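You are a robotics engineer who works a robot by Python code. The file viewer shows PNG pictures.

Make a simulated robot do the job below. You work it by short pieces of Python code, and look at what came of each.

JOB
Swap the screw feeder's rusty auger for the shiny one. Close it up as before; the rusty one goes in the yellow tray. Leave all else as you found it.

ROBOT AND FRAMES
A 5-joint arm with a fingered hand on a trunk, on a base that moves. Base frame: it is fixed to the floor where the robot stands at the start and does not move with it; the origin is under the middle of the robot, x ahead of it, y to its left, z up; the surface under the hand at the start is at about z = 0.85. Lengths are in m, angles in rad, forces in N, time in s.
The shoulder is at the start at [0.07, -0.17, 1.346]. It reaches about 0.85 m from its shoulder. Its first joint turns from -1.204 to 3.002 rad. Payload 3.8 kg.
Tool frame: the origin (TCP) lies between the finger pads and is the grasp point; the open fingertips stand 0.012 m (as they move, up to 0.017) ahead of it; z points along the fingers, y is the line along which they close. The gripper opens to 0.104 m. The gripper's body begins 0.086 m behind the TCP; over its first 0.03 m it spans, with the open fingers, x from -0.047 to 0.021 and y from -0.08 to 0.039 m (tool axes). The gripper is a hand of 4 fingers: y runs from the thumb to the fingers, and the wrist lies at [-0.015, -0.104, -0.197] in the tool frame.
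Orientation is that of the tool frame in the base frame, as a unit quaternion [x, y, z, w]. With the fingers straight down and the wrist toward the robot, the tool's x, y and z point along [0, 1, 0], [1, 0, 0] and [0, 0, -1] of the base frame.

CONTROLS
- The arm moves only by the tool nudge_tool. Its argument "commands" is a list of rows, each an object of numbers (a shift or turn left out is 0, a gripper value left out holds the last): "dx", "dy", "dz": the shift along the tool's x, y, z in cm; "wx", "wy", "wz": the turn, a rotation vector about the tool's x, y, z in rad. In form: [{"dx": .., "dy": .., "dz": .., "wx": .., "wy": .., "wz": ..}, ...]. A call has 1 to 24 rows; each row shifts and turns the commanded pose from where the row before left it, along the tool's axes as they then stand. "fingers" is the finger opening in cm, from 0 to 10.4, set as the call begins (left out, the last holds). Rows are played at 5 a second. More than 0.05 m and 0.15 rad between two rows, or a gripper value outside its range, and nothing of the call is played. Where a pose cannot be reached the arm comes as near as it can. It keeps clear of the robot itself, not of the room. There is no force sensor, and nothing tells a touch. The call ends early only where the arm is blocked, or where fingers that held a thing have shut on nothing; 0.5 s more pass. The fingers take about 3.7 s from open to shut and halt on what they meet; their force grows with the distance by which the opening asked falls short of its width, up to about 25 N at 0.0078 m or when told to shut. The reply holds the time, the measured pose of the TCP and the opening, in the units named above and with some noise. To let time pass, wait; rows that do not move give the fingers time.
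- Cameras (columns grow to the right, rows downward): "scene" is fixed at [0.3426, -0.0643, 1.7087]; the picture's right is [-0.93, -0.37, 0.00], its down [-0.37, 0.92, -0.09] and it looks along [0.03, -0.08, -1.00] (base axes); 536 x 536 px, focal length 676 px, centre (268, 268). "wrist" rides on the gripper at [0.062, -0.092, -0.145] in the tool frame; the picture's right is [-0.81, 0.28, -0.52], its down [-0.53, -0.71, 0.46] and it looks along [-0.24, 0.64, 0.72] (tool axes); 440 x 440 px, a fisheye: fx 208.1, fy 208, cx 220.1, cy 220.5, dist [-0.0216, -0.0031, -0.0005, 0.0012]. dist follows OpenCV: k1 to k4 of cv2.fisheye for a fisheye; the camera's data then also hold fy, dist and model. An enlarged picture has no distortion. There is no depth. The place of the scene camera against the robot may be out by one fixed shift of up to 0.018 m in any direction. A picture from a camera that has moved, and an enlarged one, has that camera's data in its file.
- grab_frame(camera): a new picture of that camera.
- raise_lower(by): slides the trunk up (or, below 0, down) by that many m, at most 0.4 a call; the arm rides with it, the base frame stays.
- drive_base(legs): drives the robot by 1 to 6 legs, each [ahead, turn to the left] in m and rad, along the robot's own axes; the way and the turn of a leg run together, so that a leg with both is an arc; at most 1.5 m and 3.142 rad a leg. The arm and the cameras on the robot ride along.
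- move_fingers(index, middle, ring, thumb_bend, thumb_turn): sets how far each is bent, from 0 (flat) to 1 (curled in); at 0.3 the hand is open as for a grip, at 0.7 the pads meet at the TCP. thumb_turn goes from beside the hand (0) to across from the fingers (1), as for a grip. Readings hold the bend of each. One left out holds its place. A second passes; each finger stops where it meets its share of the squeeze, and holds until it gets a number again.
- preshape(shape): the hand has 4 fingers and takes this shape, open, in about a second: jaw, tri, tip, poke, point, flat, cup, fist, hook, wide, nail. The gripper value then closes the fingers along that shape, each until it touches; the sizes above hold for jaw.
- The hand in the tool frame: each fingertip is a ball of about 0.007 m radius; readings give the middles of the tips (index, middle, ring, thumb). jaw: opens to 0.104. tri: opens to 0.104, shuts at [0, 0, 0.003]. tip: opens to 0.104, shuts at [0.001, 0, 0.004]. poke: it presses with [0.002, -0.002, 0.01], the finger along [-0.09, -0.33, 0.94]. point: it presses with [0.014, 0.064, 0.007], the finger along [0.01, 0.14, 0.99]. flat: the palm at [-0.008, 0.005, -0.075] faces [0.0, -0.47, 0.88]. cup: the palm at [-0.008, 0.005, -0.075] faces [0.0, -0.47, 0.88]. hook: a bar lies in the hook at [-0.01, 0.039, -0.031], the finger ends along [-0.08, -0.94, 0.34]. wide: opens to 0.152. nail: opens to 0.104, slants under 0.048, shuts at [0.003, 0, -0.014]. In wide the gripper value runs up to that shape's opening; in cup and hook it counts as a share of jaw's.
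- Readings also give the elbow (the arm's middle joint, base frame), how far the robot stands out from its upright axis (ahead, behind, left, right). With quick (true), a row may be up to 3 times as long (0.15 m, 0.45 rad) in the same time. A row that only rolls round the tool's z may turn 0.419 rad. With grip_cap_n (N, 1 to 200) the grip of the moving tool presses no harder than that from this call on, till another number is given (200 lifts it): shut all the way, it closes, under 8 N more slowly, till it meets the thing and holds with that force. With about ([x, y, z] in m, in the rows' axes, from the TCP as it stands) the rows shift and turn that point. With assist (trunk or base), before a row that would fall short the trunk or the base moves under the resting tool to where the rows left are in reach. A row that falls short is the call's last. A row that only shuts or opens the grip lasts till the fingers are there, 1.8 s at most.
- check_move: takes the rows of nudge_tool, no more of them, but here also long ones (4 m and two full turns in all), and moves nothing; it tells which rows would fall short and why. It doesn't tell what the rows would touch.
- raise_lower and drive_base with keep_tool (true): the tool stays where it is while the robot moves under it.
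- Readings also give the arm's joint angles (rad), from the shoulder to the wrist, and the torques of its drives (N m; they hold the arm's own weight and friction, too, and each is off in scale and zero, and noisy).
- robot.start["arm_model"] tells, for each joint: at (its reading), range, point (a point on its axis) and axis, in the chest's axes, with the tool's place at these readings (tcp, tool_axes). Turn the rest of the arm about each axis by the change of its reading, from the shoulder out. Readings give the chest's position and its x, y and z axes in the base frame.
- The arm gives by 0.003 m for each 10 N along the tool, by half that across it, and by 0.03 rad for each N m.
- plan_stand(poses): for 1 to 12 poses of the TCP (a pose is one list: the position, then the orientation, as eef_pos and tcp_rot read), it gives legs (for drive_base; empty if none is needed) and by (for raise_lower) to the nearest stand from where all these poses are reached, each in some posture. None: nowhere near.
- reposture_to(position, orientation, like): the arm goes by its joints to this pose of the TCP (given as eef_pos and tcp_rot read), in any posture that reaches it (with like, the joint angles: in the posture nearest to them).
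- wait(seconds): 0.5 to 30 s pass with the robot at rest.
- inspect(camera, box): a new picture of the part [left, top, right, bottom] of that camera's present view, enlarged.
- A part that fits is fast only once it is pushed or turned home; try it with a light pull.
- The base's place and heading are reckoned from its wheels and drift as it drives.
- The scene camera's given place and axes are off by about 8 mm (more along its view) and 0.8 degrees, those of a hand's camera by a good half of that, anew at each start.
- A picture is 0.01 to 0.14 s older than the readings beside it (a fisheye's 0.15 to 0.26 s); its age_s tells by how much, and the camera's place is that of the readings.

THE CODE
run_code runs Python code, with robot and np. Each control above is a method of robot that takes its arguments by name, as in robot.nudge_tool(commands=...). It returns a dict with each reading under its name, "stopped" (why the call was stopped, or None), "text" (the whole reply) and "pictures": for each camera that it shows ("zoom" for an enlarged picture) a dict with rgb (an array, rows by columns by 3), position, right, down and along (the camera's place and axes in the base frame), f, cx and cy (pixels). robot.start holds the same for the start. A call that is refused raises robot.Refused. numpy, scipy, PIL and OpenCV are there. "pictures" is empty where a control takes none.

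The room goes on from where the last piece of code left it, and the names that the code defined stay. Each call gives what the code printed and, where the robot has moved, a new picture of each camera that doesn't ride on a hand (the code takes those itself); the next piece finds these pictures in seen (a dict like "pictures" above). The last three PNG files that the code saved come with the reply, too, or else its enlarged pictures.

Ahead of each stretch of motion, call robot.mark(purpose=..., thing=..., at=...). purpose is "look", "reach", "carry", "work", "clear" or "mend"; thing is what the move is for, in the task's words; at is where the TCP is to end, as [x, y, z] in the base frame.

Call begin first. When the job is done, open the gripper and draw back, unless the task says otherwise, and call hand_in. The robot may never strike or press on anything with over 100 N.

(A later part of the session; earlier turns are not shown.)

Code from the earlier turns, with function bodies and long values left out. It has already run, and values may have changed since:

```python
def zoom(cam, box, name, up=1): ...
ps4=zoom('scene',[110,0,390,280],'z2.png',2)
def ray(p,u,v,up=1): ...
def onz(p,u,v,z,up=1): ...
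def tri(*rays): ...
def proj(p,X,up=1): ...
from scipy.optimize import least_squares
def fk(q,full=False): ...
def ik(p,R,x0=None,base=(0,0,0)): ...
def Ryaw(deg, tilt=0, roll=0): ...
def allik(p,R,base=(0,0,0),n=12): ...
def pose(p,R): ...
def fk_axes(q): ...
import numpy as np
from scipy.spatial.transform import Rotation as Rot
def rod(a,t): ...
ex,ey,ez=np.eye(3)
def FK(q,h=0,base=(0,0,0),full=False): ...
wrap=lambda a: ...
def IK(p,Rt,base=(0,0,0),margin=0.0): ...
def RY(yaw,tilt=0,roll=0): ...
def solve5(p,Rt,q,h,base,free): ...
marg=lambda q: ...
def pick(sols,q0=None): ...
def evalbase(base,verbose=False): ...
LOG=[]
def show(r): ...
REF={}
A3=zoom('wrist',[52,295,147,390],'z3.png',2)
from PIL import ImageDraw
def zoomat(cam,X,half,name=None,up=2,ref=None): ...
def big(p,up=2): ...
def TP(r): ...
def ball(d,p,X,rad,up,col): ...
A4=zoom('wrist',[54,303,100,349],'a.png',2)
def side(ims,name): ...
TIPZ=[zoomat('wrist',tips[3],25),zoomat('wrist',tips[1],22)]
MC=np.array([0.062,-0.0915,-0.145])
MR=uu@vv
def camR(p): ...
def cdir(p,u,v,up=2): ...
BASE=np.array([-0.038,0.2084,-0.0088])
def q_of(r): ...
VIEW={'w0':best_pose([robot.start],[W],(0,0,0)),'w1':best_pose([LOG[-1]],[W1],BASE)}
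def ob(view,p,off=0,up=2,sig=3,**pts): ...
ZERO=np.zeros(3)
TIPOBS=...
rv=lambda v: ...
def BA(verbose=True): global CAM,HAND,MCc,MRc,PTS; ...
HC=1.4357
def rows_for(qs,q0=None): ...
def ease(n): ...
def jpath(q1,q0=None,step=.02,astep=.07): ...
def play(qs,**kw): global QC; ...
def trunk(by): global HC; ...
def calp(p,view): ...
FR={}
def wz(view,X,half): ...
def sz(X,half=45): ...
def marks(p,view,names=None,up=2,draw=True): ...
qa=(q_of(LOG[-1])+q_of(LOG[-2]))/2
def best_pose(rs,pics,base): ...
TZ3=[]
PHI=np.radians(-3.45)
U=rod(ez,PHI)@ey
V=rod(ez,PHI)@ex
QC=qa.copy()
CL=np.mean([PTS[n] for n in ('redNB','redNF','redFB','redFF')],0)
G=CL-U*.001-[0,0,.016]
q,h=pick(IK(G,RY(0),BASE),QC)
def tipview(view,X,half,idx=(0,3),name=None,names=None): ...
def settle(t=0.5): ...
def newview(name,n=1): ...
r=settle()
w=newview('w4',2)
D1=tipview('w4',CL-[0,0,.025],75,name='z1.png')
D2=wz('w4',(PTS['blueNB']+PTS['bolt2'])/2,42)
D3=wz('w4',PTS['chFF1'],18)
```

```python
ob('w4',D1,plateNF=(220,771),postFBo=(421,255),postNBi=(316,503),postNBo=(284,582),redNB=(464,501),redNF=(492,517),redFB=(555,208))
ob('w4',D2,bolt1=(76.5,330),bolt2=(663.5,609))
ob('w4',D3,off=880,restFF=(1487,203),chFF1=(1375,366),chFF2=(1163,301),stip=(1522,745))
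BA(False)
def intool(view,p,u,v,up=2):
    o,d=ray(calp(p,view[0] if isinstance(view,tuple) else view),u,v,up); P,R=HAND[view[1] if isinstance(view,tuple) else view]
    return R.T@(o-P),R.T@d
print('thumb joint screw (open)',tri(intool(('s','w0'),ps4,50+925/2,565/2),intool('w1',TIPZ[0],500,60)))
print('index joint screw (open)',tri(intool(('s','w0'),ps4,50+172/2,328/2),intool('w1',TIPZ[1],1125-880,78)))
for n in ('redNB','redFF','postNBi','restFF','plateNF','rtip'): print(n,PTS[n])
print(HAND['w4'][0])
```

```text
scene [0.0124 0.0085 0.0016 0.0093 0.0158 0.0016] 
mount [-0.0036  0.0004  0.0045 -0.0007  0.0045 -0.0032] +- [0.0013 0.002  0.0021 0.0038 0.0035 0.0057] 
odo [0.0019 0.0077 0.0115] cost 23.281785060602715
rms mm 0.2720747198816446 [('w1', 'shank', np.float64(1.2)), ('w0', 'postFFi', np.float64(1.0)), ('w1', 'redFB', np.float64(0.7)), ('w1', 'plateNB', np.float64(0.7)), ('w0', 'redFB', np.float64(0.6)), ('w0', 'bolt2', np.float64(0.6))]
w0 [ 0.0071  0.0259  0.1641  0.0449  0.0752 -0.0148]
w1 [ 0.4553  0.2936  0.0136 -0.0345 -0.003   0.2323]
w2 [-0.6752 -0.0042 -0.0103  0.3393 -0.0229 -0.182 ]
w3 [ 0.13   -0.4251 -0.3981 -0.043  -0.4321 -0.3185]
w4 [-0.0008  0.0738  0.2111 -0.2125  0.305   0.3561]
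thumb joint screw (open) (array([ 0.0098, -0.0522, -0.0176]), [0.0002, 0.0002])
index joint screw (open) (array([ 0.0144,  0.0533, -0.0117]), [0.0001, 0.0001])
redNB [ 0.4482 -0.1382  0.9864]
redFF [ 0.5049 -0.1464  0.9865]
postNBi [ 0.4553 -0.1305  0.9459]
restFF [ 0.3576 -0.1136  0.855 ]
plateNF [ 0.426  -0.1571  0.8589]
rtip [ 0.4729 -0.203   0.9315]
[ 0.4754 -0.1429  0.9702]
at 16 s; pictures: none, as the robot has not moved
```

```python
r=trunk(0.006)
def grip(cm,cap=None,n=1):
    kw={} if cap is None else dict(grip_cap_n=cap)
    r=show(robot.nudge_tool(commands=[dict(dx=0)]*n,fingers=cm,**kw)); print('  tips',r['fingertips'],'bend',r['bend']); return r
r=grip(4.8,15)
r=settle(); print(r['fingertips'])
w=newview('w5',2)
E1=tipview('w5',CL-[0,0,.025],62,name='z1.png')
```

```text
stopped: None | t 16.7 pos [0.476, -0.1434, 0.9771] rot [0.728, 0.685, 0.0, -0.001] gap 0.0743
  q [-0.962, 2.395, 0.0, 1.901, 0.0, -0.375, 2.438] tau [18.6, 4.94, 0.03, -1.47, -0.05, -0.34, 0.05] chest [-0.0381, 0.209, 1.3094] odo [-0.038, 0.2087, -0.009]
  cmd [ 0.4761 -0.1431  0.9772] dq [-0.0029  0.0002  0.0004  0.0003  0.0016] h 1.3098981066567255 [-0.762, 0.178]
stopped: None | t 17.8 pos [0.4761, -0.1436, 0.9766] rot [0.728, 0.685, 0.0, -0.001] gap 0.0515
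  q [-0.96, 2.393, 0.0, 1.901, 0.0, -0.375, 2.438] tau [19.09, 5.54, -0.1, -1.62, -0.03, -0.31, 0.04] chest [-0.0378, 0.2088, 1.3091] odo [-0.038, 0.2087, -0.009]
  tips [[0.0004, 0.0339, 0.0044], [-0.0089, -0.0032, -0.0519], [-0.0253, -0.0078, -0.0603], [0.0, -0.0339, 0.0038]] bend [0.49, 0.96, 0.98, 0.5, 1.0]
stopped: None | t 18.3 pos [0.4761, -0.1436, 0.9767] rot [0.728, 0.685, 0.0, -0.001] gap 0.0514
  q [-0.962, 2.393, 0.0, 1.901, 0.0, -0.375, 2.438] tau [18.8, 5.64, 0.08, -1.76, 0.02, -0.35, 0.03] chest [-0.0379, 0.2088, 1.3092] odo [-0.038, 0.2087, -0.009]
[[0.0004, 0.0339, 0.0044], [-0.0095, -0.0023, -0.0573], [-0.0255, -0.0058, -0.0642], [0.0012, -0.0331, 0.0031]]
w5 [ 0.475  -0.1432  0.9761] cam [ 0.4773 -0.1423  0.9769] rot err deg [0.1447 0.1311 0.1414]
{'plateNF': (172, 860), 'postFBo': (418, 222), 'postFFi': (491, 348), 'postFFo': (515, 282), 'postNBi': (286, 530), 'postNBo': (245, 626), 'postNFi': (406, 594), 'postNFo': (373, 693), 'redFB': (580, 169), 'redFF': (607, 186), 'redNB': (462, 529), 'redNF': (497, 547), 'rtip': (657, 627), 'spout': (667, 664), 'tray1': (785, 570)}
tips [[ 0.5089 -0.1449  0.9716]
 [ 0.442  -0.1399  0.973 ]]
at 18 s; pictures: scene, z1.png
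```

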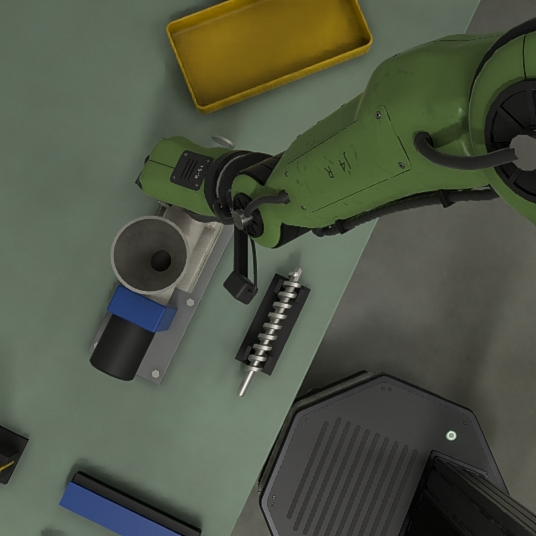

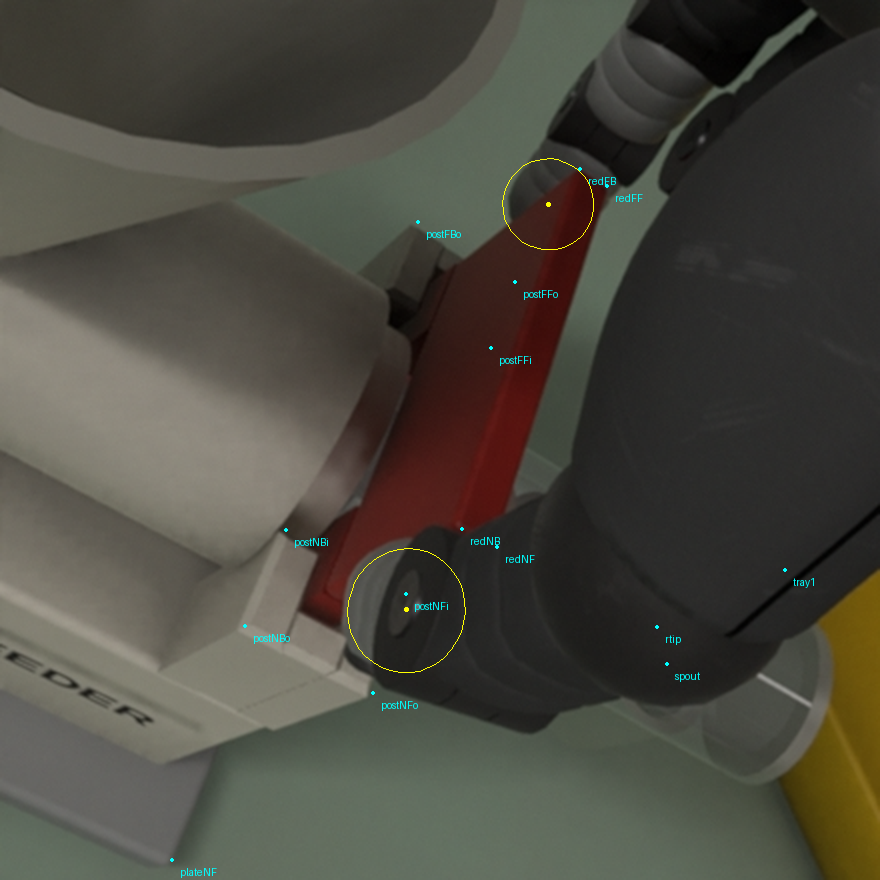

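```python
QCLIP=QC.copy();HCLIP=HC
robot.mark(purpose='work',thing='red retaining clip, pulled up out of the feeder',at=[0.476,-0.143,1.035])
r=trunk(0.058)
r=settle(); print(r['fingertips'])
w=newview('w6',2)
F1=tipview('w6',CL+[0,0,.015],62,name='z1.png')
F2=wz('w6',CL-V*.02+[0,0,-.015],28); marks(F2,'w6').save('z2.png')
z=sz(CL); marks(z,'s').save('z3.png')
```

```text
stopped: None | t 19.6 pos [0.4771, -0.1437, 1.0343] rot [0.728, 0.685, 0.0, -0.001] gap 0.0516
  q [-0.96, 2.393, 0.0, 1.902, 0.0, -0.375, 2.436] tau [18.41, 6.05, 0.01, -1.99, -0.05, -0.32, 0.11] chest [-0.0375, 0.2086, 1.3679] odo [-0.038, 0.2087, -0.009]
  cmd [ 0.4761 -0.1431  1.0352] dq [-0.0009 -0.0018  0.0014  0.0003 -0.0004] h 1.3678981066567255 [-0.82, 0.12]
stopped: None | t 20.1 pos [0.4771, -0.1436, 1.0344] rot [0.728, 0.685, 0.0, -0.001] gap 0.0516
  q [-0.96, 2.393, 0.0, 1.901, 0.0, -0.375, 2.438] tau [19.08, 6.05, -0.07, -1.72, 0.0, -0.35, 0.1] chest [-0.0376, 0.2088, 1.3679] odo [-0.038, 0.2087, -0.009]
[[0.0004, 0.0339, 0.0044], [-0.0095, -0.0016, -0.0589], [-0.0251, -0.0051, -0.0671], [-0.0006, -0.0334, 0.0028]]
w6 [ 0.4752 -0.143   1.0344] cam [ 0.4789 -0.1426  1.0339] rot err deg [0.1093 0.1145 0.0844]
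{'hop': (89, 78), 'plateNF': (159, 818), 'postFBo': (356, 297), 'postFFi': (413, 402), 'postFFo': (438, 344), 'postNBi': (229, 561), 'postNBo': (192, 639), 'postNFi': (327, 610), 'postNFo': (295, 690), 'redFB': (466, 271), 'redFF': (489, 284), 'redNB': (342, 573), 'redNF': (369, 587), 'rtip': (554, 628), 'spout': (568, 657), 'tray1': (704, 566)}
tips [[ 0.509  -0.1447  1.03  ]
 [ 0.4418 -0.1416  1.0317]]
{'postFFi': (630, 95), 'postNBi': (237, 434), 'postNBo': (157, 601), 'postNFi': (446, 538), 'postNFo': (377, 710), 'redNB': (477, 460), 'redNF': (536, 489)}
{'postFBo': (200, 539), 'postFFi': (424, 416), 'postFFo': (292, 352), 'postNBi': (741, 798), 'postNBo': (874, 861), 'postNFi': (831, 610), 'postNFo': (967, 672), 'redFB': (241, 418), 'redFF': (264, 371), 'redNB': (808, 687), 'redNF': (831, 639), 'rtip': (869, 71), 'spout': (923, 5)}
at 20 s; pictures: scene, z1.png, z2.png, z3.png
```

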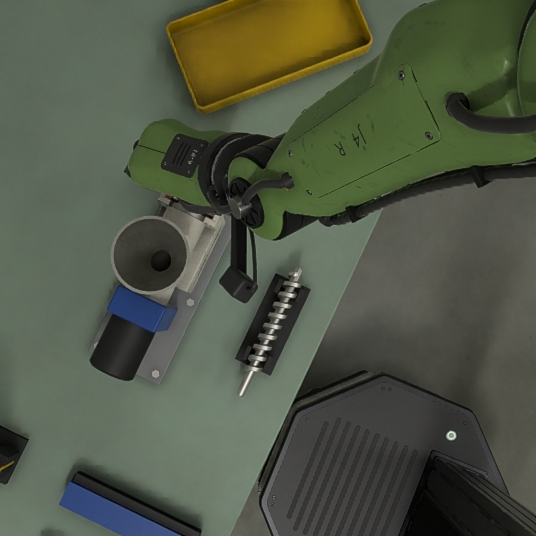

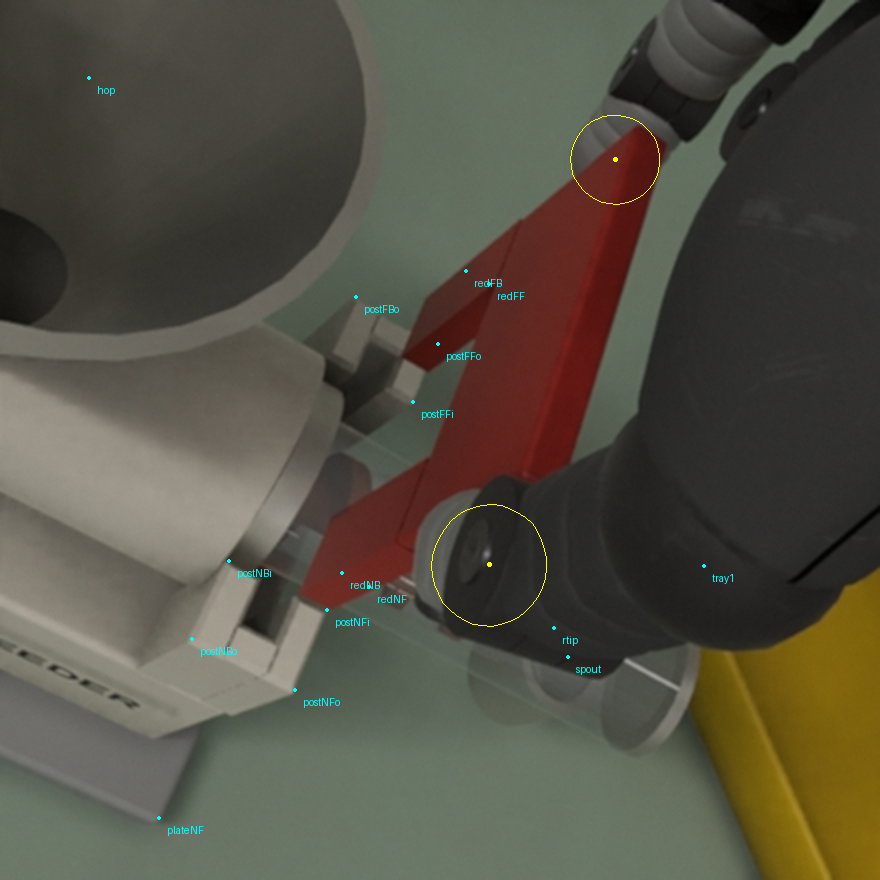

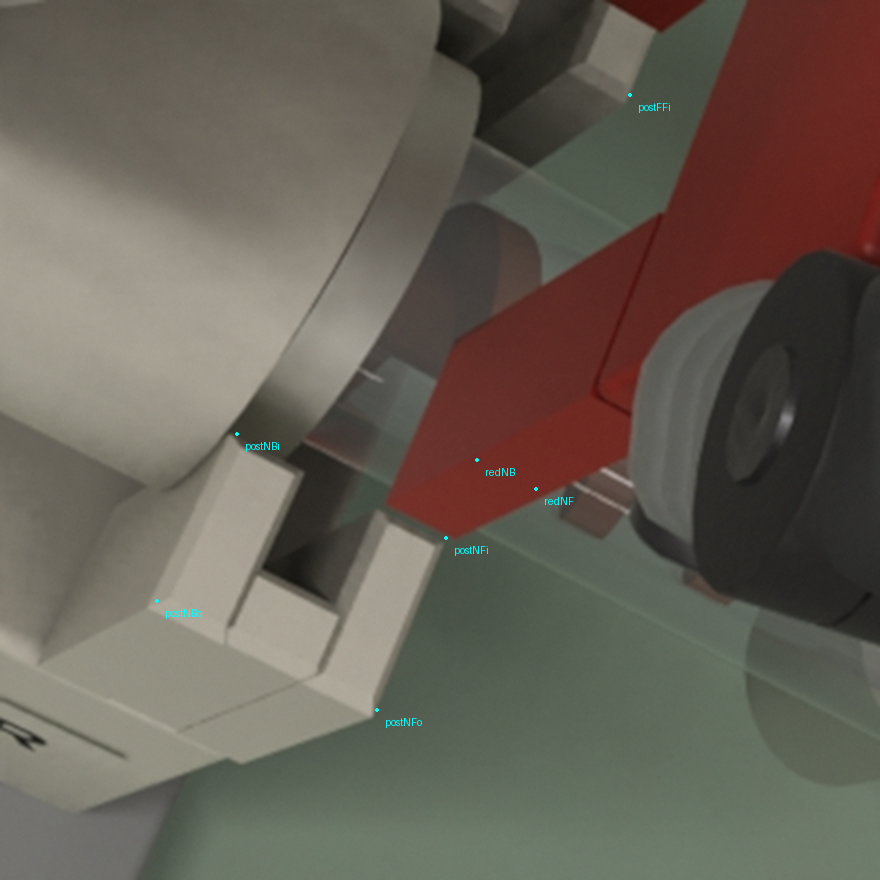

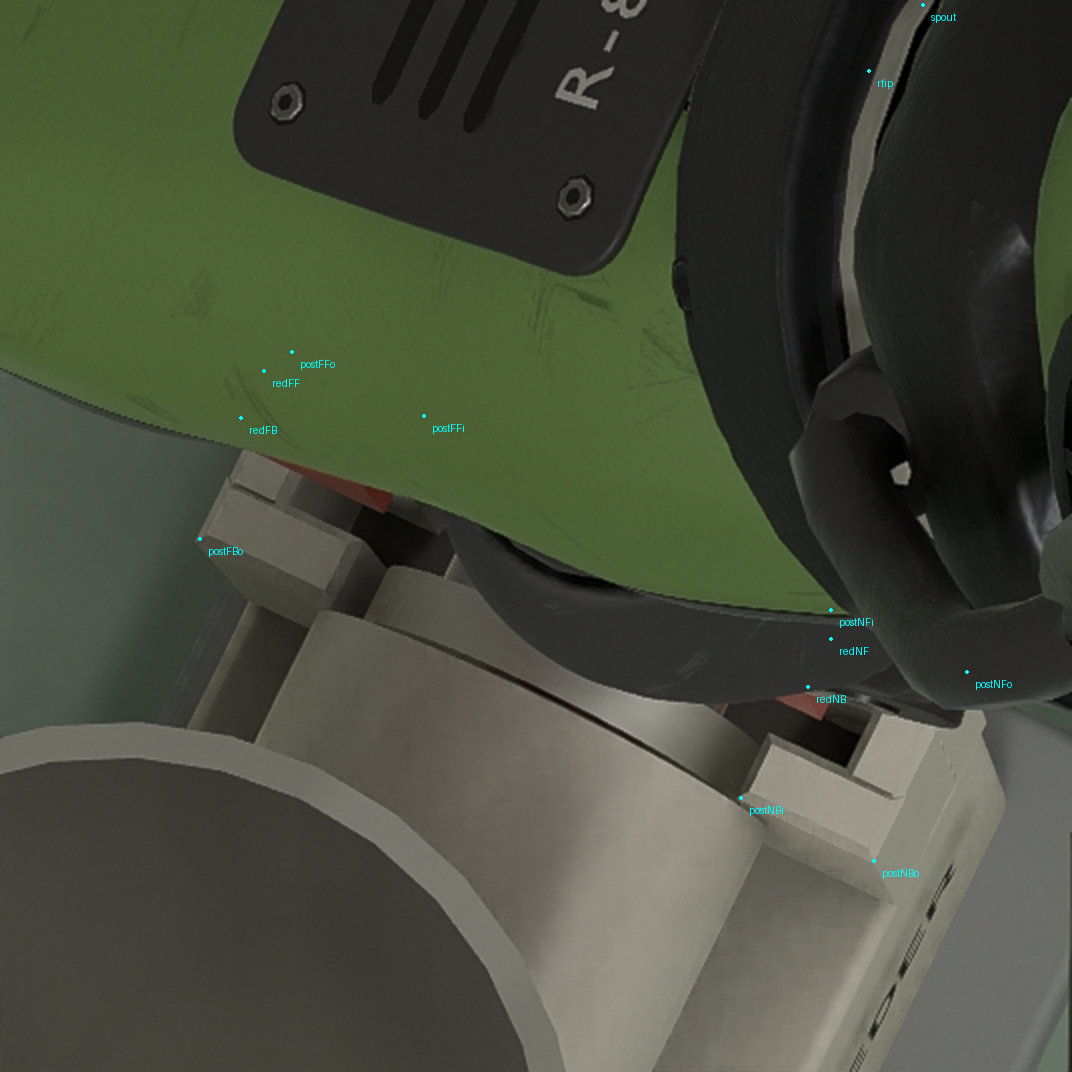

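```python
FS=z
def clippt(n,D):
    W_,T_,Hh,Ht,Lw=D
    x={'N':-W_/2,'n':-W_/2+Lw,'f':W_/2-Lw,'F':W_/2}[n[0]]; y={'B':T_/2,'F':-T_/2}[n[1]]; zz={'t':0,'j':-Hh,'b':-Ht}[n[2]]
    if n[2]=='t': x*=1-.0008/W_; y*=1-.0008/T_; zz-=.0004
    return np.array([x,y,zz])
RF=np.stack([V,U,ez],1)
CD=np.array([.058,.006,.039,.075,.014])
def R_(view,p,off=0,**pts): return [(n,)+ray(calp(p,view),u-off,v,2) for n,(u,v) in pts.items()]
def fitclip(rays,p0,sd=(.0003,.0002,.002,.01,.002),psd=.01):
    def f(x):
        R=rv(x[3:6])@RF; D=CD+x[6:]
        r=[np.cross(x[:3]+R@clippt(n,D)-o,d)/.0003 for n,o,d in rays]
        return np.concatenate(r+[x[6:]/np.array(sd),(x[:3]-p0)/psd])
    r=least_squares(f,np.r_[p0,np.zeros(8)],x_scale=.001); s_=np.sqrt(np.diag(np.linalg.inv(r.jac.T@r.jac)))
    x=r.x; R=rv(x[3:6])@RF
    print('top',x[:3],'+-',s_[:3],'rot deg (V,U,z)',np.degrees(RF.T@x[3:6]),'+-',np.degrees(s_[3:6]),'\ndims',CD+x[6:],'rms',np.sqrt(2*r.cost/len(rays))*.3)
    print('feet centre',x[:3]+R@[0,0,-(CD+x[6:])[3]])
    return x[:3],R,CD+x[6:]
rays=R_('w6',F1,fBb=(403,357),FBb=(426,300),fFb=(427,372),FBj=(521,219),FBt=(641,124),FFt=(667,141))+R_('w6',F2,NBb=(387,505),NFb=(451,539),nBb=(454,343),NBj=(595,391),nBj=(663,213))+R_('s',FS,NBb=(822,720),fBb=(386,513))
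cp,cR,D=fitclip(rays,CL+[0,0,.057])
p,R=HAND['w6']; print('in hand',R.T@(cp-p))
g=lambda u,v:(RF.T@(onz(calp(F2,'w6'),u,v,PTS['postNBi'][2],2)-CL))
print('groove',g(262,575),g(337,611),g(302,474),g(380,512),g(153,605),g(373,714))
```

```text
top [ 0.4774 -0.1418  1.0442] +- [0.0007 0.0004 0.0007] rot deg (V,U,z) [-0.4696  0.5837 -0.144 ] +- [0.3585 0.5742 0.2512] 
dims [0.0581 0.0058 0.0365 0.0742 0.013 ] rms 0.2074380639002269
feet centre [ 0.4766 -0.1423  0.97  ]
in hand [ 0.0014  0.0022 -0.0098]
groove [-0.0303  0.0035 -0.0413] [-0.0303 -0.0035 -0.0413] [-0.022   0.004  -0.0413] [-0.0219 -0.0035 -0.0413] [-0.0359  0.0105 -0.0413] [-0.036  -0.0096 -0.0413]
at 20 s; pictures: none, as the robot has not moved
```

```python
CD=D.copy(); CIN=(R.T@(cp-p),R.T@cR)
ZT=0.851
for xy in ((.60,-.215),(.585,-.21),(.35,-.3),(.36,-.22),(.34,-.25)):
    s=pick(IK([*xy,ZT+.0644],RY(0),BASE),QC); print(xy,s, None if s is None else FK(s[0],HC,BASE)[0])
# table height from the plate's and rest's lower edges
c=calp(REF['shiny1'],'s')
Dp=wz('w6',PTS['plateNF'],14); Dq=wz('w6',PTS['restFF'],12)
side([marks(Dp,'w6'),marks(Dq,'w6')],'z1.png')
e1=[onz(calp(ps4,'s'),1070,745,zz,2) for zz in (.84,.86)]
for zz in (.84,.85,.86):
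    a=onz(calp(REF['shiny1'],'s'),1071,811,zz,2);b=onz(calp(REF['shiny2'],'s'),947,1070,zz,2)
    print(zz,[(V@(x-CL)).round(4) for x in (a,b,onz(calp(A3,'w1'),440,350,zz,2),onz(calp(A4,'w1'),2,853,zz,2))])
```

```text
(0.6, -0.215) (array([-0.9694,  2.5254,  1.2897,  0.2275,  2.5672]), np.float64(1.148665265750791)) [ 0.6    -0.215   1.1346]
(0.585, -0.21) (array([-0.9673,  2.5023,  1.3723,  0.1467,  2.5441]), np.float64(1.1677476797153796)) [ 0.585  -0.21    1.1156]
(0.35, -0.3) (array([-0.9289,  1.6759,  1.6478, -0.1081,  1.717 ]), np.float64(1.3428001053460084)) [ 0.35   -0.3     0.9405]
(0.36, -0.22) (array([-0.9321,  1.7755,  1.9181, -0.3789,  1.8167]), np.float64(1.3257208513329448)) [ 0.36   -0.22    0.9576]
(0.34, -0.25) (array([-0.9283,  1.6572,  1.8264, -0.2866,  1.6983]), np.float64(1.3466364964339834)) [ 0.34   -0.25    0.9367]
{'plateNF': (453, 424), 'postNFo': (805, 93)}
{'chFF1': (312, 606), 'chFF2': (21, 510), 'restFF': (477, 403)}
0.84 [np.float64(-0.2106), np.float64(-0.2106), np.float64(-0.2126), np.float64(-0.2114)]
0.85 [np.float64(-0.2096), np.float64(-0.2097), np.float64(-0.21), np.float64(-0.2089)]
0.86 [np.float64(-0.2086), np.float64(-0.2087), np.float64(-0.2075), np.float64(-0.2063)]
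at 20 s; pictures: z1.png
```

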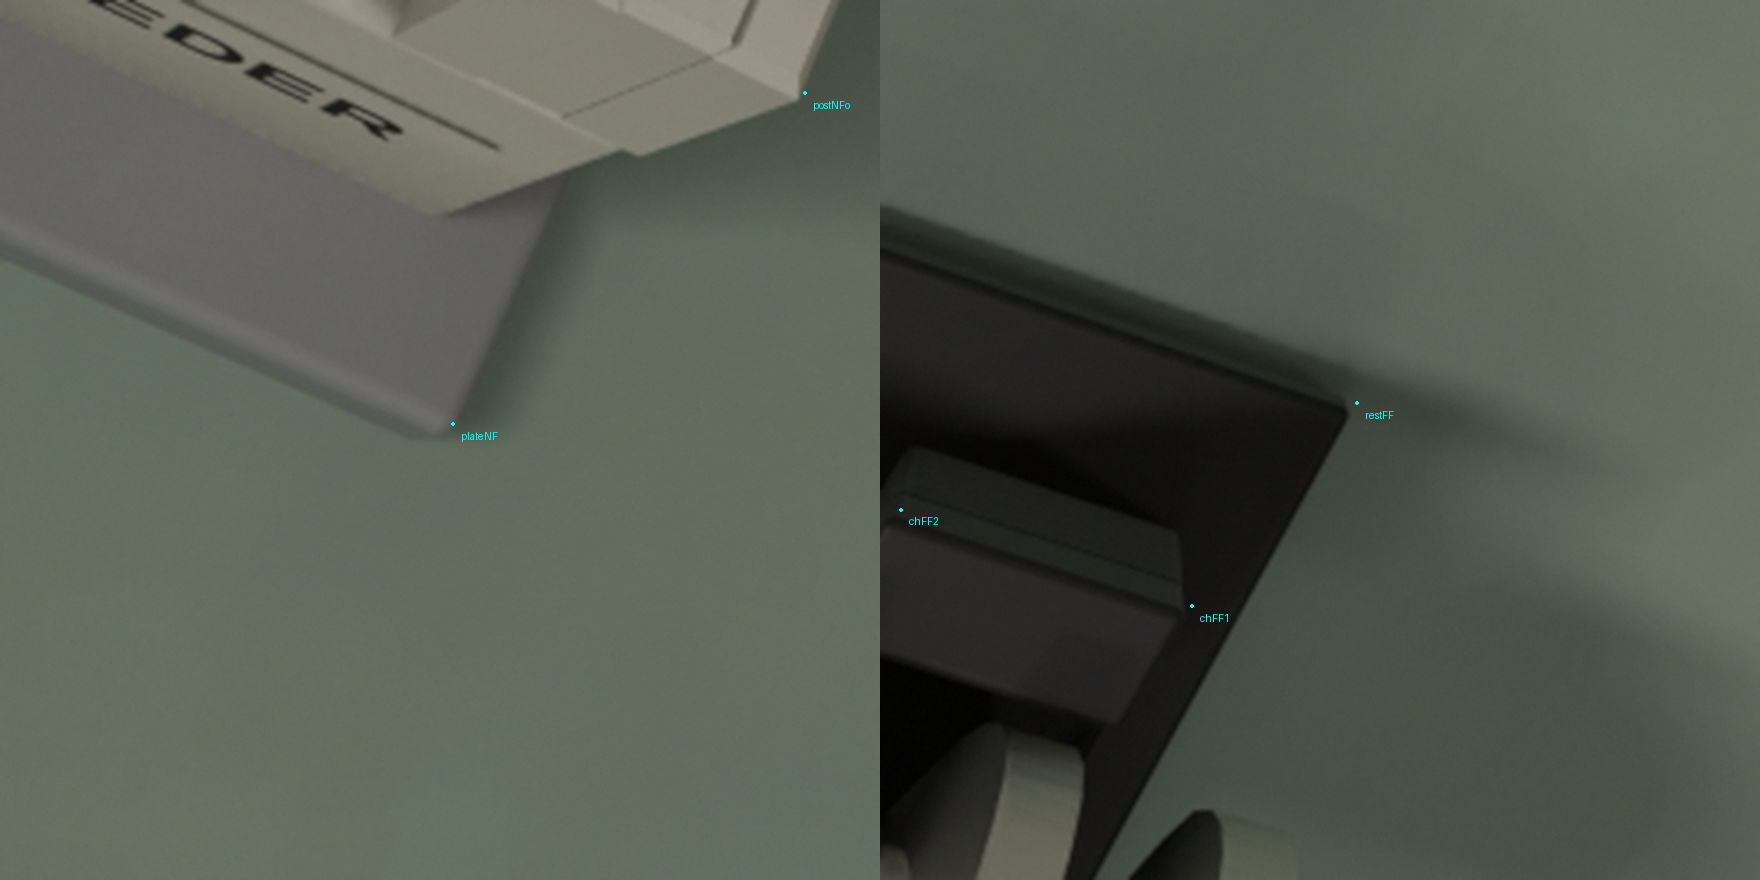

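```python
ZT=0.8505
Rt=rod(V,np.radians(.45))@rod(U,np.radians(-.15))@RY(0)
PK=np.array([.335,-.32,ZT+.0644])
q,h=pick(IK(PK,Rt,BASE),QC)
qs=jpath(q,step=.016)
ok=True
for a in qs:
    p,R=FK(a,HC,BASE); f=RF.T@(p-CL); zf=p[2]-.0644
    over=(f[0]+.029>-.04 and f[1]>-.02) or (f[0]+.029>-.018 and f[1]>-.1)
    print(p,round(zf,4),over,np.degrees(Rot.from_matrix(RY(0).T@R).as_rotvec()).round(1))
    if over and zf<.952: ok=False
print(ok,h-HC)
if ok:
    robot.mark(purpose='carry',thing='red retaining clip, stood on the bench',at=list(map(float,PK)))
    r=play(qs)
    zt=FK(q_of(r),HC,BASE)[0][2]
    r=trunk(PK[2]+.003-zt); r=settle(); w=newview('w7',3)
    p,R=HAND['w7']; cp=p+R@CIN[0]
    G1=tipview('w7',cp-[0,0,.04],55,name='z1.png'); G2=sz(cp-[0,0,.05]); big(G2).save('z2.png')
```

```text
[ 0.4745 -0.1496  1.0336] 0.9692 True [ 0. -0.  0.]
[ 0.472  -0.1585  1.0313] 0.9669 True [ 0. -0.  0.]
[ 0.4686 -0.1694  1.0283] 0.9639 True [ 0.  -0.   0.1]
[ 0.4639 -0.1819  1.0244] 0.96 True [ 0.  -0.   0.1]
[ 0.4581 -0.1957  1.0196] 0.9552 True [ 0.  -0.   0.1]
[ 0.4508 -0.2102  1.014 ] 0.9496 True [ 0.1 -0.   0.1]
[ 0.4423 -0.225   1.0075] 0.9431 True [ 0.1 -0.   0.1]
[ 0.4324 -0.2397  1.0002] 0.9358 False [0.1 0.  0.1]
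[ 0.4214 -0.2539  0.9922] 0.9278 False [0.1 0.1 0.1]
[ 0.4095 -0.2672  0.9836] 0.9192 False [0.  0.1 0.1]
[ 0.3971 -0.2793  0.9747] 0.9103 False [0.  0.2 0.1]
[ 0.3844 -0.29    0.9658] 0.9014 False [-0.   0.2  0.1]
[ 0.3721 -0.2991  0.9571] 0.8927 False [-0.   0.3  0.1]
[ 0.3605 -0.3067  0.9489] 0.8845 False [-0.1  0.3  0.1]
[ 0.3501 -0.3126  0.9416] 0.8772 False [-0.1  0.4  0. ]
[ 0.3414 -0.317   0.9355] 0.8711 False [-0.1  0.4  0. ]
[ 0.335 -0.32   0.931] 0.8666 False [-0.1  0.4  0. ]
False -0.01614784739359254
at 20 s; pictures: none, as the robot has not moved
```

```python
def bez(P,t):
    P=[np.array(a,float) for a in P]
    while len(P)>1: P=[a+(b-a)*t for a,b in zip(P,P[1:])]
    return P[0]
def arcpath(q1,off1,off2=None,q0=None,step=.02,h=None,astep=.07):
    """joint path, bent by a Cartesian offset; the hand leans about its x as needed"""
    q0=QC if q0 is None else q0; h=HC if h is None else h; off2=off1 if off2 is None else off2
    base=jpath(q1,q0,step,astep); ts=ease(len(base)); out=[]; q=q0
    for a,t in zip(base,ts):
        p,R=FK(a,h,BASE); q,ang,e=solve5(p+bez([ZERO,off1,off2,ZERO],t),R,q,h,BASE,R[:,0])
        assert e<1e-5 and marg(q)>.02,(e,q)
        out.append(q)
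    return out
def plist(qs,h=None):
    for a in qs:
        p,R=FK(a,HC if h is None else h,BASE); print(p,np.degrees(Rot.from_matrix(RY(0).T@R).as_rotvec()).round(1),round(marg(a),2))
qs=arcpath(q,[-.025,.01,.02],[-.01,.005,.012],step=.016)
ok=True
for a in qs:
    p,R=FK(a,HC,BASE); c=p+R@CIN[0]; ft=[RF.T@(c+R@CIN[1]@clippt(n,CD)-CL)+[0,0,CL[2]] for n in ('FBb','fBb','NBb')]
    for f in ft:
        if ((f[0]>-.045 and f[1]>-.02) or (f[0]>-.022 and f[1]>-.1)) and f[2]<.956: ok=False
    print(p,ft[0],np.degrees(Rot.from_matrix(RY(0).T@R).as_rotvec()).round(1))
print(ok)
if ok:
    robot.mark(purpose='carry',thing='red retaining clip, stood on the bench',at=list(map(float,PK)))
    r=play(qs)
    zt=FK(q_of(r),HC,BASE)[0][2]
    r=trunk(PK[2]+.003-zt); r=settle(); w=newview('w7',2)
    p,R=HAND['w7']; cp=p+R@CIN[0]
    G1=tipview('w7',cp-[0,0,.04],55,name='z1.png'); G2=sz(cp-[0,0,.05]); big(G2).save('z2.png')
```

```text
Traceback (most recent call last):
  File "code29", line 17, in <module>
    qs=arcpath(q,[-.025,.01,.02],[-.01,.005,.012],step=.016)
  File "code29", line 11, in arcpath
    assert e<1e-5 and marg(q)>.02,(e,q)
           ^^^^^^^^^^^^^^^^^^^^^^
AssertionError: (np.float64(0.0008392341785405655), array([-0.7339,  1.6849,  1.8941, -0.3635,  1.7211]))
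at 20 s; pictures: none, as the robot has not moved
```

```python
from scipy.interpolate import CubicSpline
def viapath(ql,q0=None,step=.02,astep=.07,nmax=24):
    ql=[QC if q0 is None else q0]+list(ql)
    d=np.r_[0,np.cumsum([np.linalg.norm(FK(a)[0]-FK(b)[0])+.05*np.linalg.norm(a-b) for a,b in zip(ql,ql[1:])])]
    cs=CubicSpline(d/d[-1],np.array(ql),bc_type='natural')
    P=[FK(cs(t)) for t in np.linspace(0,1,31)]
    L=sum(np.linalg.norm(a[0]-b[0]) for a,b in zip(P,P[1:])); A=sum(Rot.from_matrix(a[1].T@b[1]).magnitude() for a,b in zip(P,P[1:]))
    n=int(min(nmax,max(1,np.ceil(max(L/step,A/astep)))))
    return [cs(t) for t in ease(n)]
qv,ang,e=solve5(np.array([.432,-.228,1.021]),RY(0),(QC+q)/2,HC,BASE,U); print(qv,ang,e)
qs=viapath([qv,q],step=.016)
ok=e<1e-5
for a in qs:
    p,R=FK(a,HC,BASE); c=p+R@CIN[0]; ft=[RF.T@(c+R@CIN[1]@clippt(n,CD)-CL)+[0,0,CL[2]] for n in ('FBb','fBb','NBb')]
    for f in ft:
        if ((f[0]>-.045 and f[1]>-.02) or (f[0]>-.022 and f[1]>-.1)) and f[2]<.953: ok=False
    print(p,ft[0],np.degrees(Rot.from_matrix(RY(0).T@R).as_rotvec()).round(1))
print(ok)
if ok:
    QVIA=qv
    robot.mark(purpose='carry',thing='red retaining clip, stood on the bench',at=list(map(float,PK)))
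    r=play(qs)
    zt=FK(q_of(r),HC,BASE)[0][2]
    r=trunk(PK[2]+.003-zt); r=settle(); w=newview('w7',2)
    p,R=HAND['w7']; cp=p+R@CIN[0]
    G1=tipview('w7',cp-[0,0,.04],55,name='z1.png'); G2=sz(cp-[0,0,.05]); big(G2).save('z2.png')
```

```text
[-0.8011  1.861   1.8741 -0.3411  1.8978] -7.755159658737275 1.517290185160114e-08
[ 0.4737 -0.1517  1.0367] [ 0.0296 -0.0062  0.9725] [-0.7 -0.   0. ]
[ 0.4701 -0.1628  1.0383] [ 0.0278 -0.0175  0.9746] [-1.8 -0.1  0. ]
[ 0.4651 -0.1754  1.0391] [ 0.0249 -0.0304  0.9761] [-3.  -0.1  0. ]
[ 0.459  -0.1884  1.0387] [ 0.021  -0.0438  0.9765] [-4.3 -0.1  0. ]
[ 0.4519 -0.201   1.0363] [ 0.0161 -0.0568  0.9749] [-5.6 -0.1  0. ]
[ 0.444  -0.2128  1.0317] [ 0.0102 -0.069   0.971 ] [-6.7 -0.1  0. ]
[ 0.4356 -0.2236  1.0246] [ 0.0033 -0.0803  0.9645] [-7.5 -0.   0. ]
[ 0.4267 -0.2341  1.0153] [-0.0046 -0.0912  0.9554] [-7.9  0.  -0. ]
[ 0.417  -0.2447  1.0042] [-0.0138 -0.1023  0.9442] [-7.8  0.1 -0. ]
[ 0.4066 -0.2556  0.9922] [-0.0242 -0.1137  0.9318] [-7.2  0.2 -0. ]
[ 0.3953 -0.2668  0.98  ] [-0.0357 -0.1255  0.9191] [-6.3  0.2 -0.1]
[ 0.3836 -0.278   0.9683] [-0.0479 -0.1374  0.9067] [-5.2  0.3 -0.1]
[ 0.3718 -0.2889  0.9577] [-0.0603 -0.1488  0.8953] [-4.   0.3 -0. ]
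[ 0.3605 -0.2989  0.9485] [-0.0723 -0.1595  0.8854] [-2.8  0.4 -0. ]
[ 0.3502 -0.3076  0.941 ] [-0.0832 -0.1688  0.8773] [-1.7  0.4 -0. ]
[ 0.3415 -0.3148  0.9351] [-0.0925 -0.1764  0.8709] [-0.8  0.4 -0. ]
[ 0.335 -0.32   0.931] [-0.0994 -0.182   0.8665] [-0.1  0.4  0. ]
True
stopped: stopped in row 12: the held thing left the tool; the commanded pose is now the measured one | t 22.6 pos [0.395, -0.2646, 0.9792] rot [0.726, 0.685, 0.04, 0.039] gap 0.0434
  q [-0.817, 1.686, 0.0, 1.768, 0.0, -0.229, 1.724] tau [9.15, 10.98, -0.21, -0.42, 0.0, -0.12, 0.11] chest [-0.0382, 0.2081, 1.3677] odo [-0.038, 0.2087, -0.009]
  cmd [ 0.335 -0.32   0.931] dq [ 0.1069  0.07    0.1909 -0.1979  0.0623] 
  tips [[0.0003, 0.0305, 0.0028], [-0.0093, -0.0038, -0.0513], [-0.0238, -0.0068, -0.0581], [-0.0005, -0.0301, 0.0023]] bend [0.53, 0.96, 0.98, 0.55, 1.0]
stopped: None | t 23.9 pos [0.3959, -0.2652, 0.9181] rot [0.726, 0.685, 0.039, 0.039] gap 0.0478
  q [-0.817, 1.688, 0.0, 1.77, 0.0, -0.23, 1.726] tau [9.88, 9.6, -0.11, -0.19, -0.01, -0.03, 0.08] chest [-0.0368, 0.2077, 1.305] odo [-0.038, 0.2087, -0.009]
  cmd [ 0.335  -0.32    0.8692] dq [ 0.1069  0.072   0.1929 -0.1989  0.0643] h 1.3060593627973922 [-0.758, 0.182]
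stopped: None | t 24.5 pos [0.3957, -0.2654, 0.9179] rot [0.726, 0.685, 0.039, 0.039] gap 0.0478
  q [-0.817, 1.686, 0.0, 1.77, 0.0, -0.23, 1.726] tau [9.68, 9.98, 0.07, -0.34, -0.03, -0.02, 0.08] chest [-0.0368, 0.2075, 1.305] odo [-0.038, 0.2087, -0.009]
w7 [ 0.3951 -0.2654  0.9181] cam [ 0.3969 -0.2653  0.9181] rot err deg [-6.4214  0.2667 -0.1059]
{}
tips [[ 0.4262 -0.2674  0.9184]
 [ 0.3643 -0.2623  0.9115]]
at 24 s; pictures: scene, z1.png, z2.png
```

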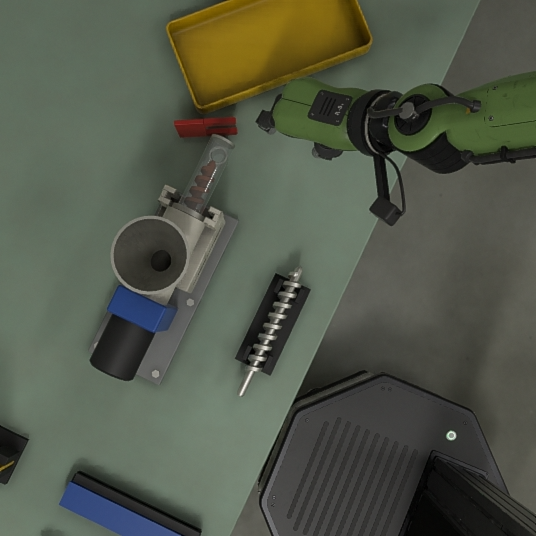

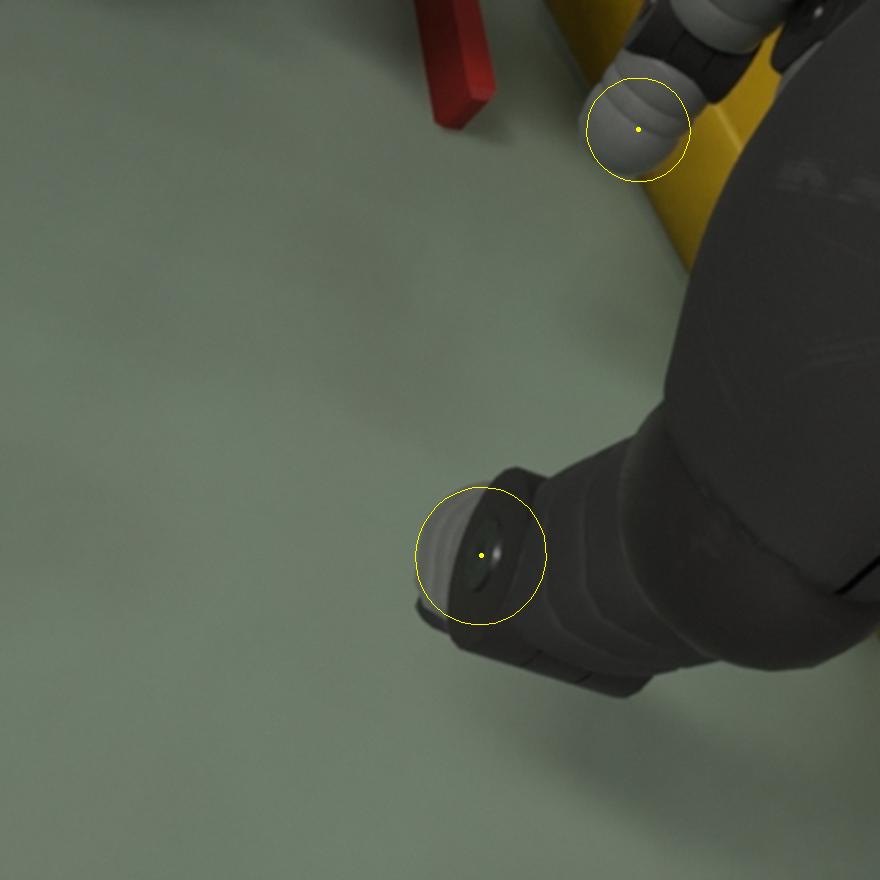

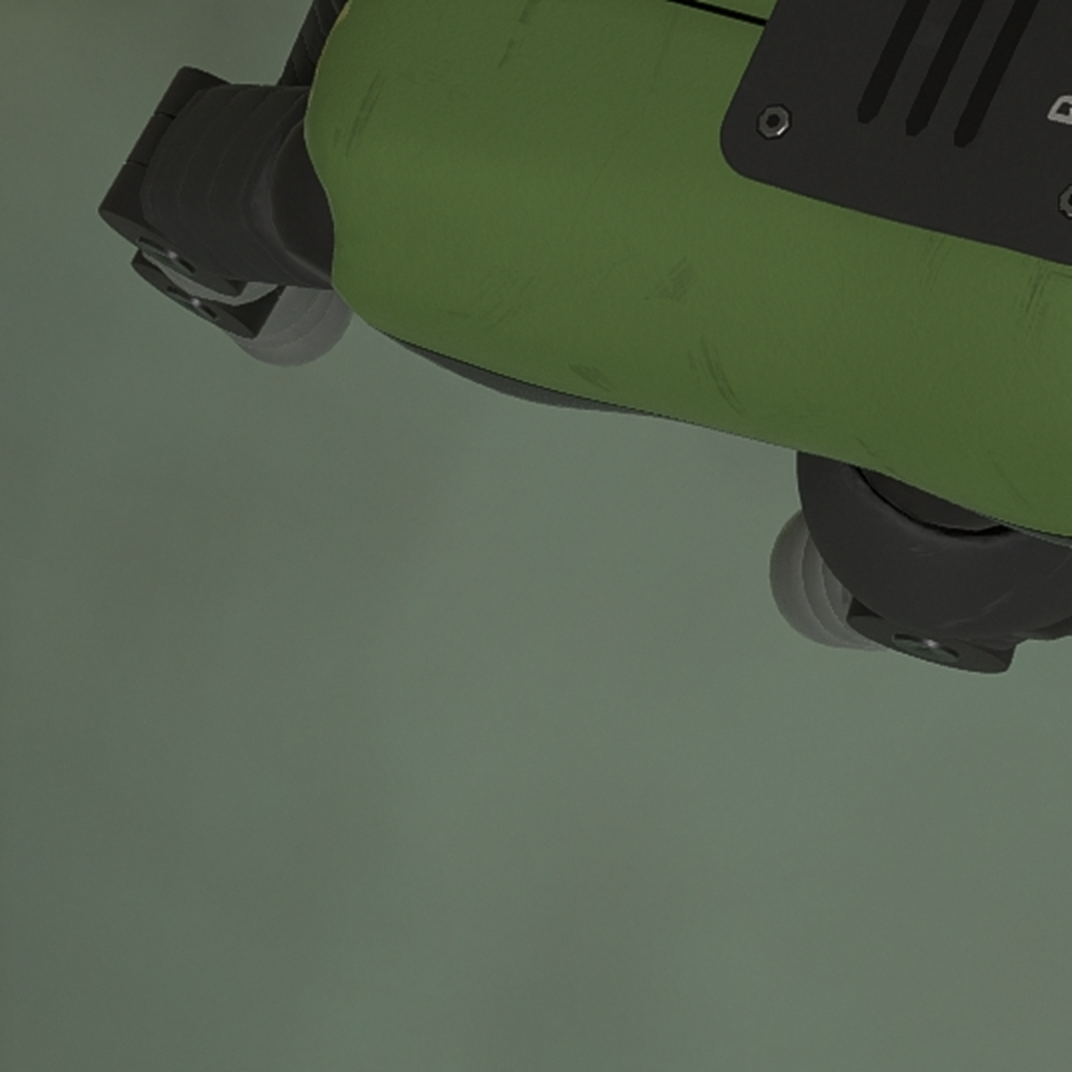

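```python
QC=(q_of(LOG[-1])+q_of(LOG[-2]))/2
def play(qs,**kw):
    global QC
    rows=rows_for(qs)
    c=robot.check_move(commands=rows)['text']
    if not c.startswith('every row'): raise RuntimeError(c)
    r=show(robot.nudge_tool(commands=rows,**kw)); QC=np.array(qs[-1])
    print('  cmd',FK(QC,HC,BASE)[0],'fk',FK(q_of(r),HC,BASE)[0],'dq',q_of(r)-QC,'\n  tips',r['fingertips'],'bend',r['bend'])
    if r['stopped']:
        QC=q_of(r); raise RuntimeError(r['text'])
    return r
print(LOG[-3]['text'])
H1=zoom('scene',[162,85,252,175],'z1.png',2)
H2=wz('w7',[.5,-.255,.885],36); big(H2).save('z2.png')
H3=zoom('scene',[150,150,240,240],'a.png',2); H4=wz('w7',[.475,-.17,.93],45)
side([marks(H3,'s'),marks(H4,'w7')],'z3.png')
```

```text
time_s: 22.6
eef_pos: [0.395, -0.2646, 0.9792]
tcp_rot: [0.726, 0.685, 0.04, 0.039]
finger_gap: 0.0434
shape: tip
bend: [0.53, 0.96, 0.98, 0.55, 1.0]
fingertips: [[0.0003, 0.0305, 0.0028], [-0.0093, -0.0038, -0.0513], [-0.0238, -0.0068, -0.0581], [-0.0005, -0.0301, 0.0023]]
joint angles: [-0.817, 1.686, 0.0, 1.768, 0.0, -0.229, 1.724]
joint torques: [9.15, 10.98, -0.21, -0.42, 0.0, -0.12, 0.11]
elbow: [0.0794, -0.2995, 1.373]
joints allow a turn about the tool's z of: [0.349, -0.175]
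trunk travel left (down, up): [-0.82, 0.12]
robot x, y, heading: [-0.038, 0.2087, -0.009]
stands out: [0.487, 0.272, 0.309, 0.568]
chest position: [-0.0382, 0.2081, 1.3677]
chest axes: [[1.0, -0.0086, 0.0003], [0.0086, 1.0, 0.0006], [-0.0003, -0.0006, 1.0]]
stopped in row 12: the held thing left the tool; the commanded pose is now the measured one
{'plateNF': (1053, 844), 'postFBo': (93, 599), 'postFFi': (317, 476), 'postFFo': (185, 411), 'postNBi': (634, 858), 'postNBo': (767, 920), 'postNFi': (724, 669), 'postNFo': (859, 731), 'redFB': (133, 478), 'redFF': (157, 430), 'redNB': (701, 746), 'redNF': (724, 698), 'rtip': (762, 130), 'spout': (816, 65)}
{'postFBo': (416, 155), 'postFFi': (499, 276), 'postFFo': (544, 252), 'postNBi': (160, 256), 'postNBo': (77, 289), 'postNFi': (329, 374), 'postNFo': (260, 417), 'rtip': (725, 658), 'spout': (753, 753)}
at 24 s; pictures: z2.png, a.png, z3.png
```

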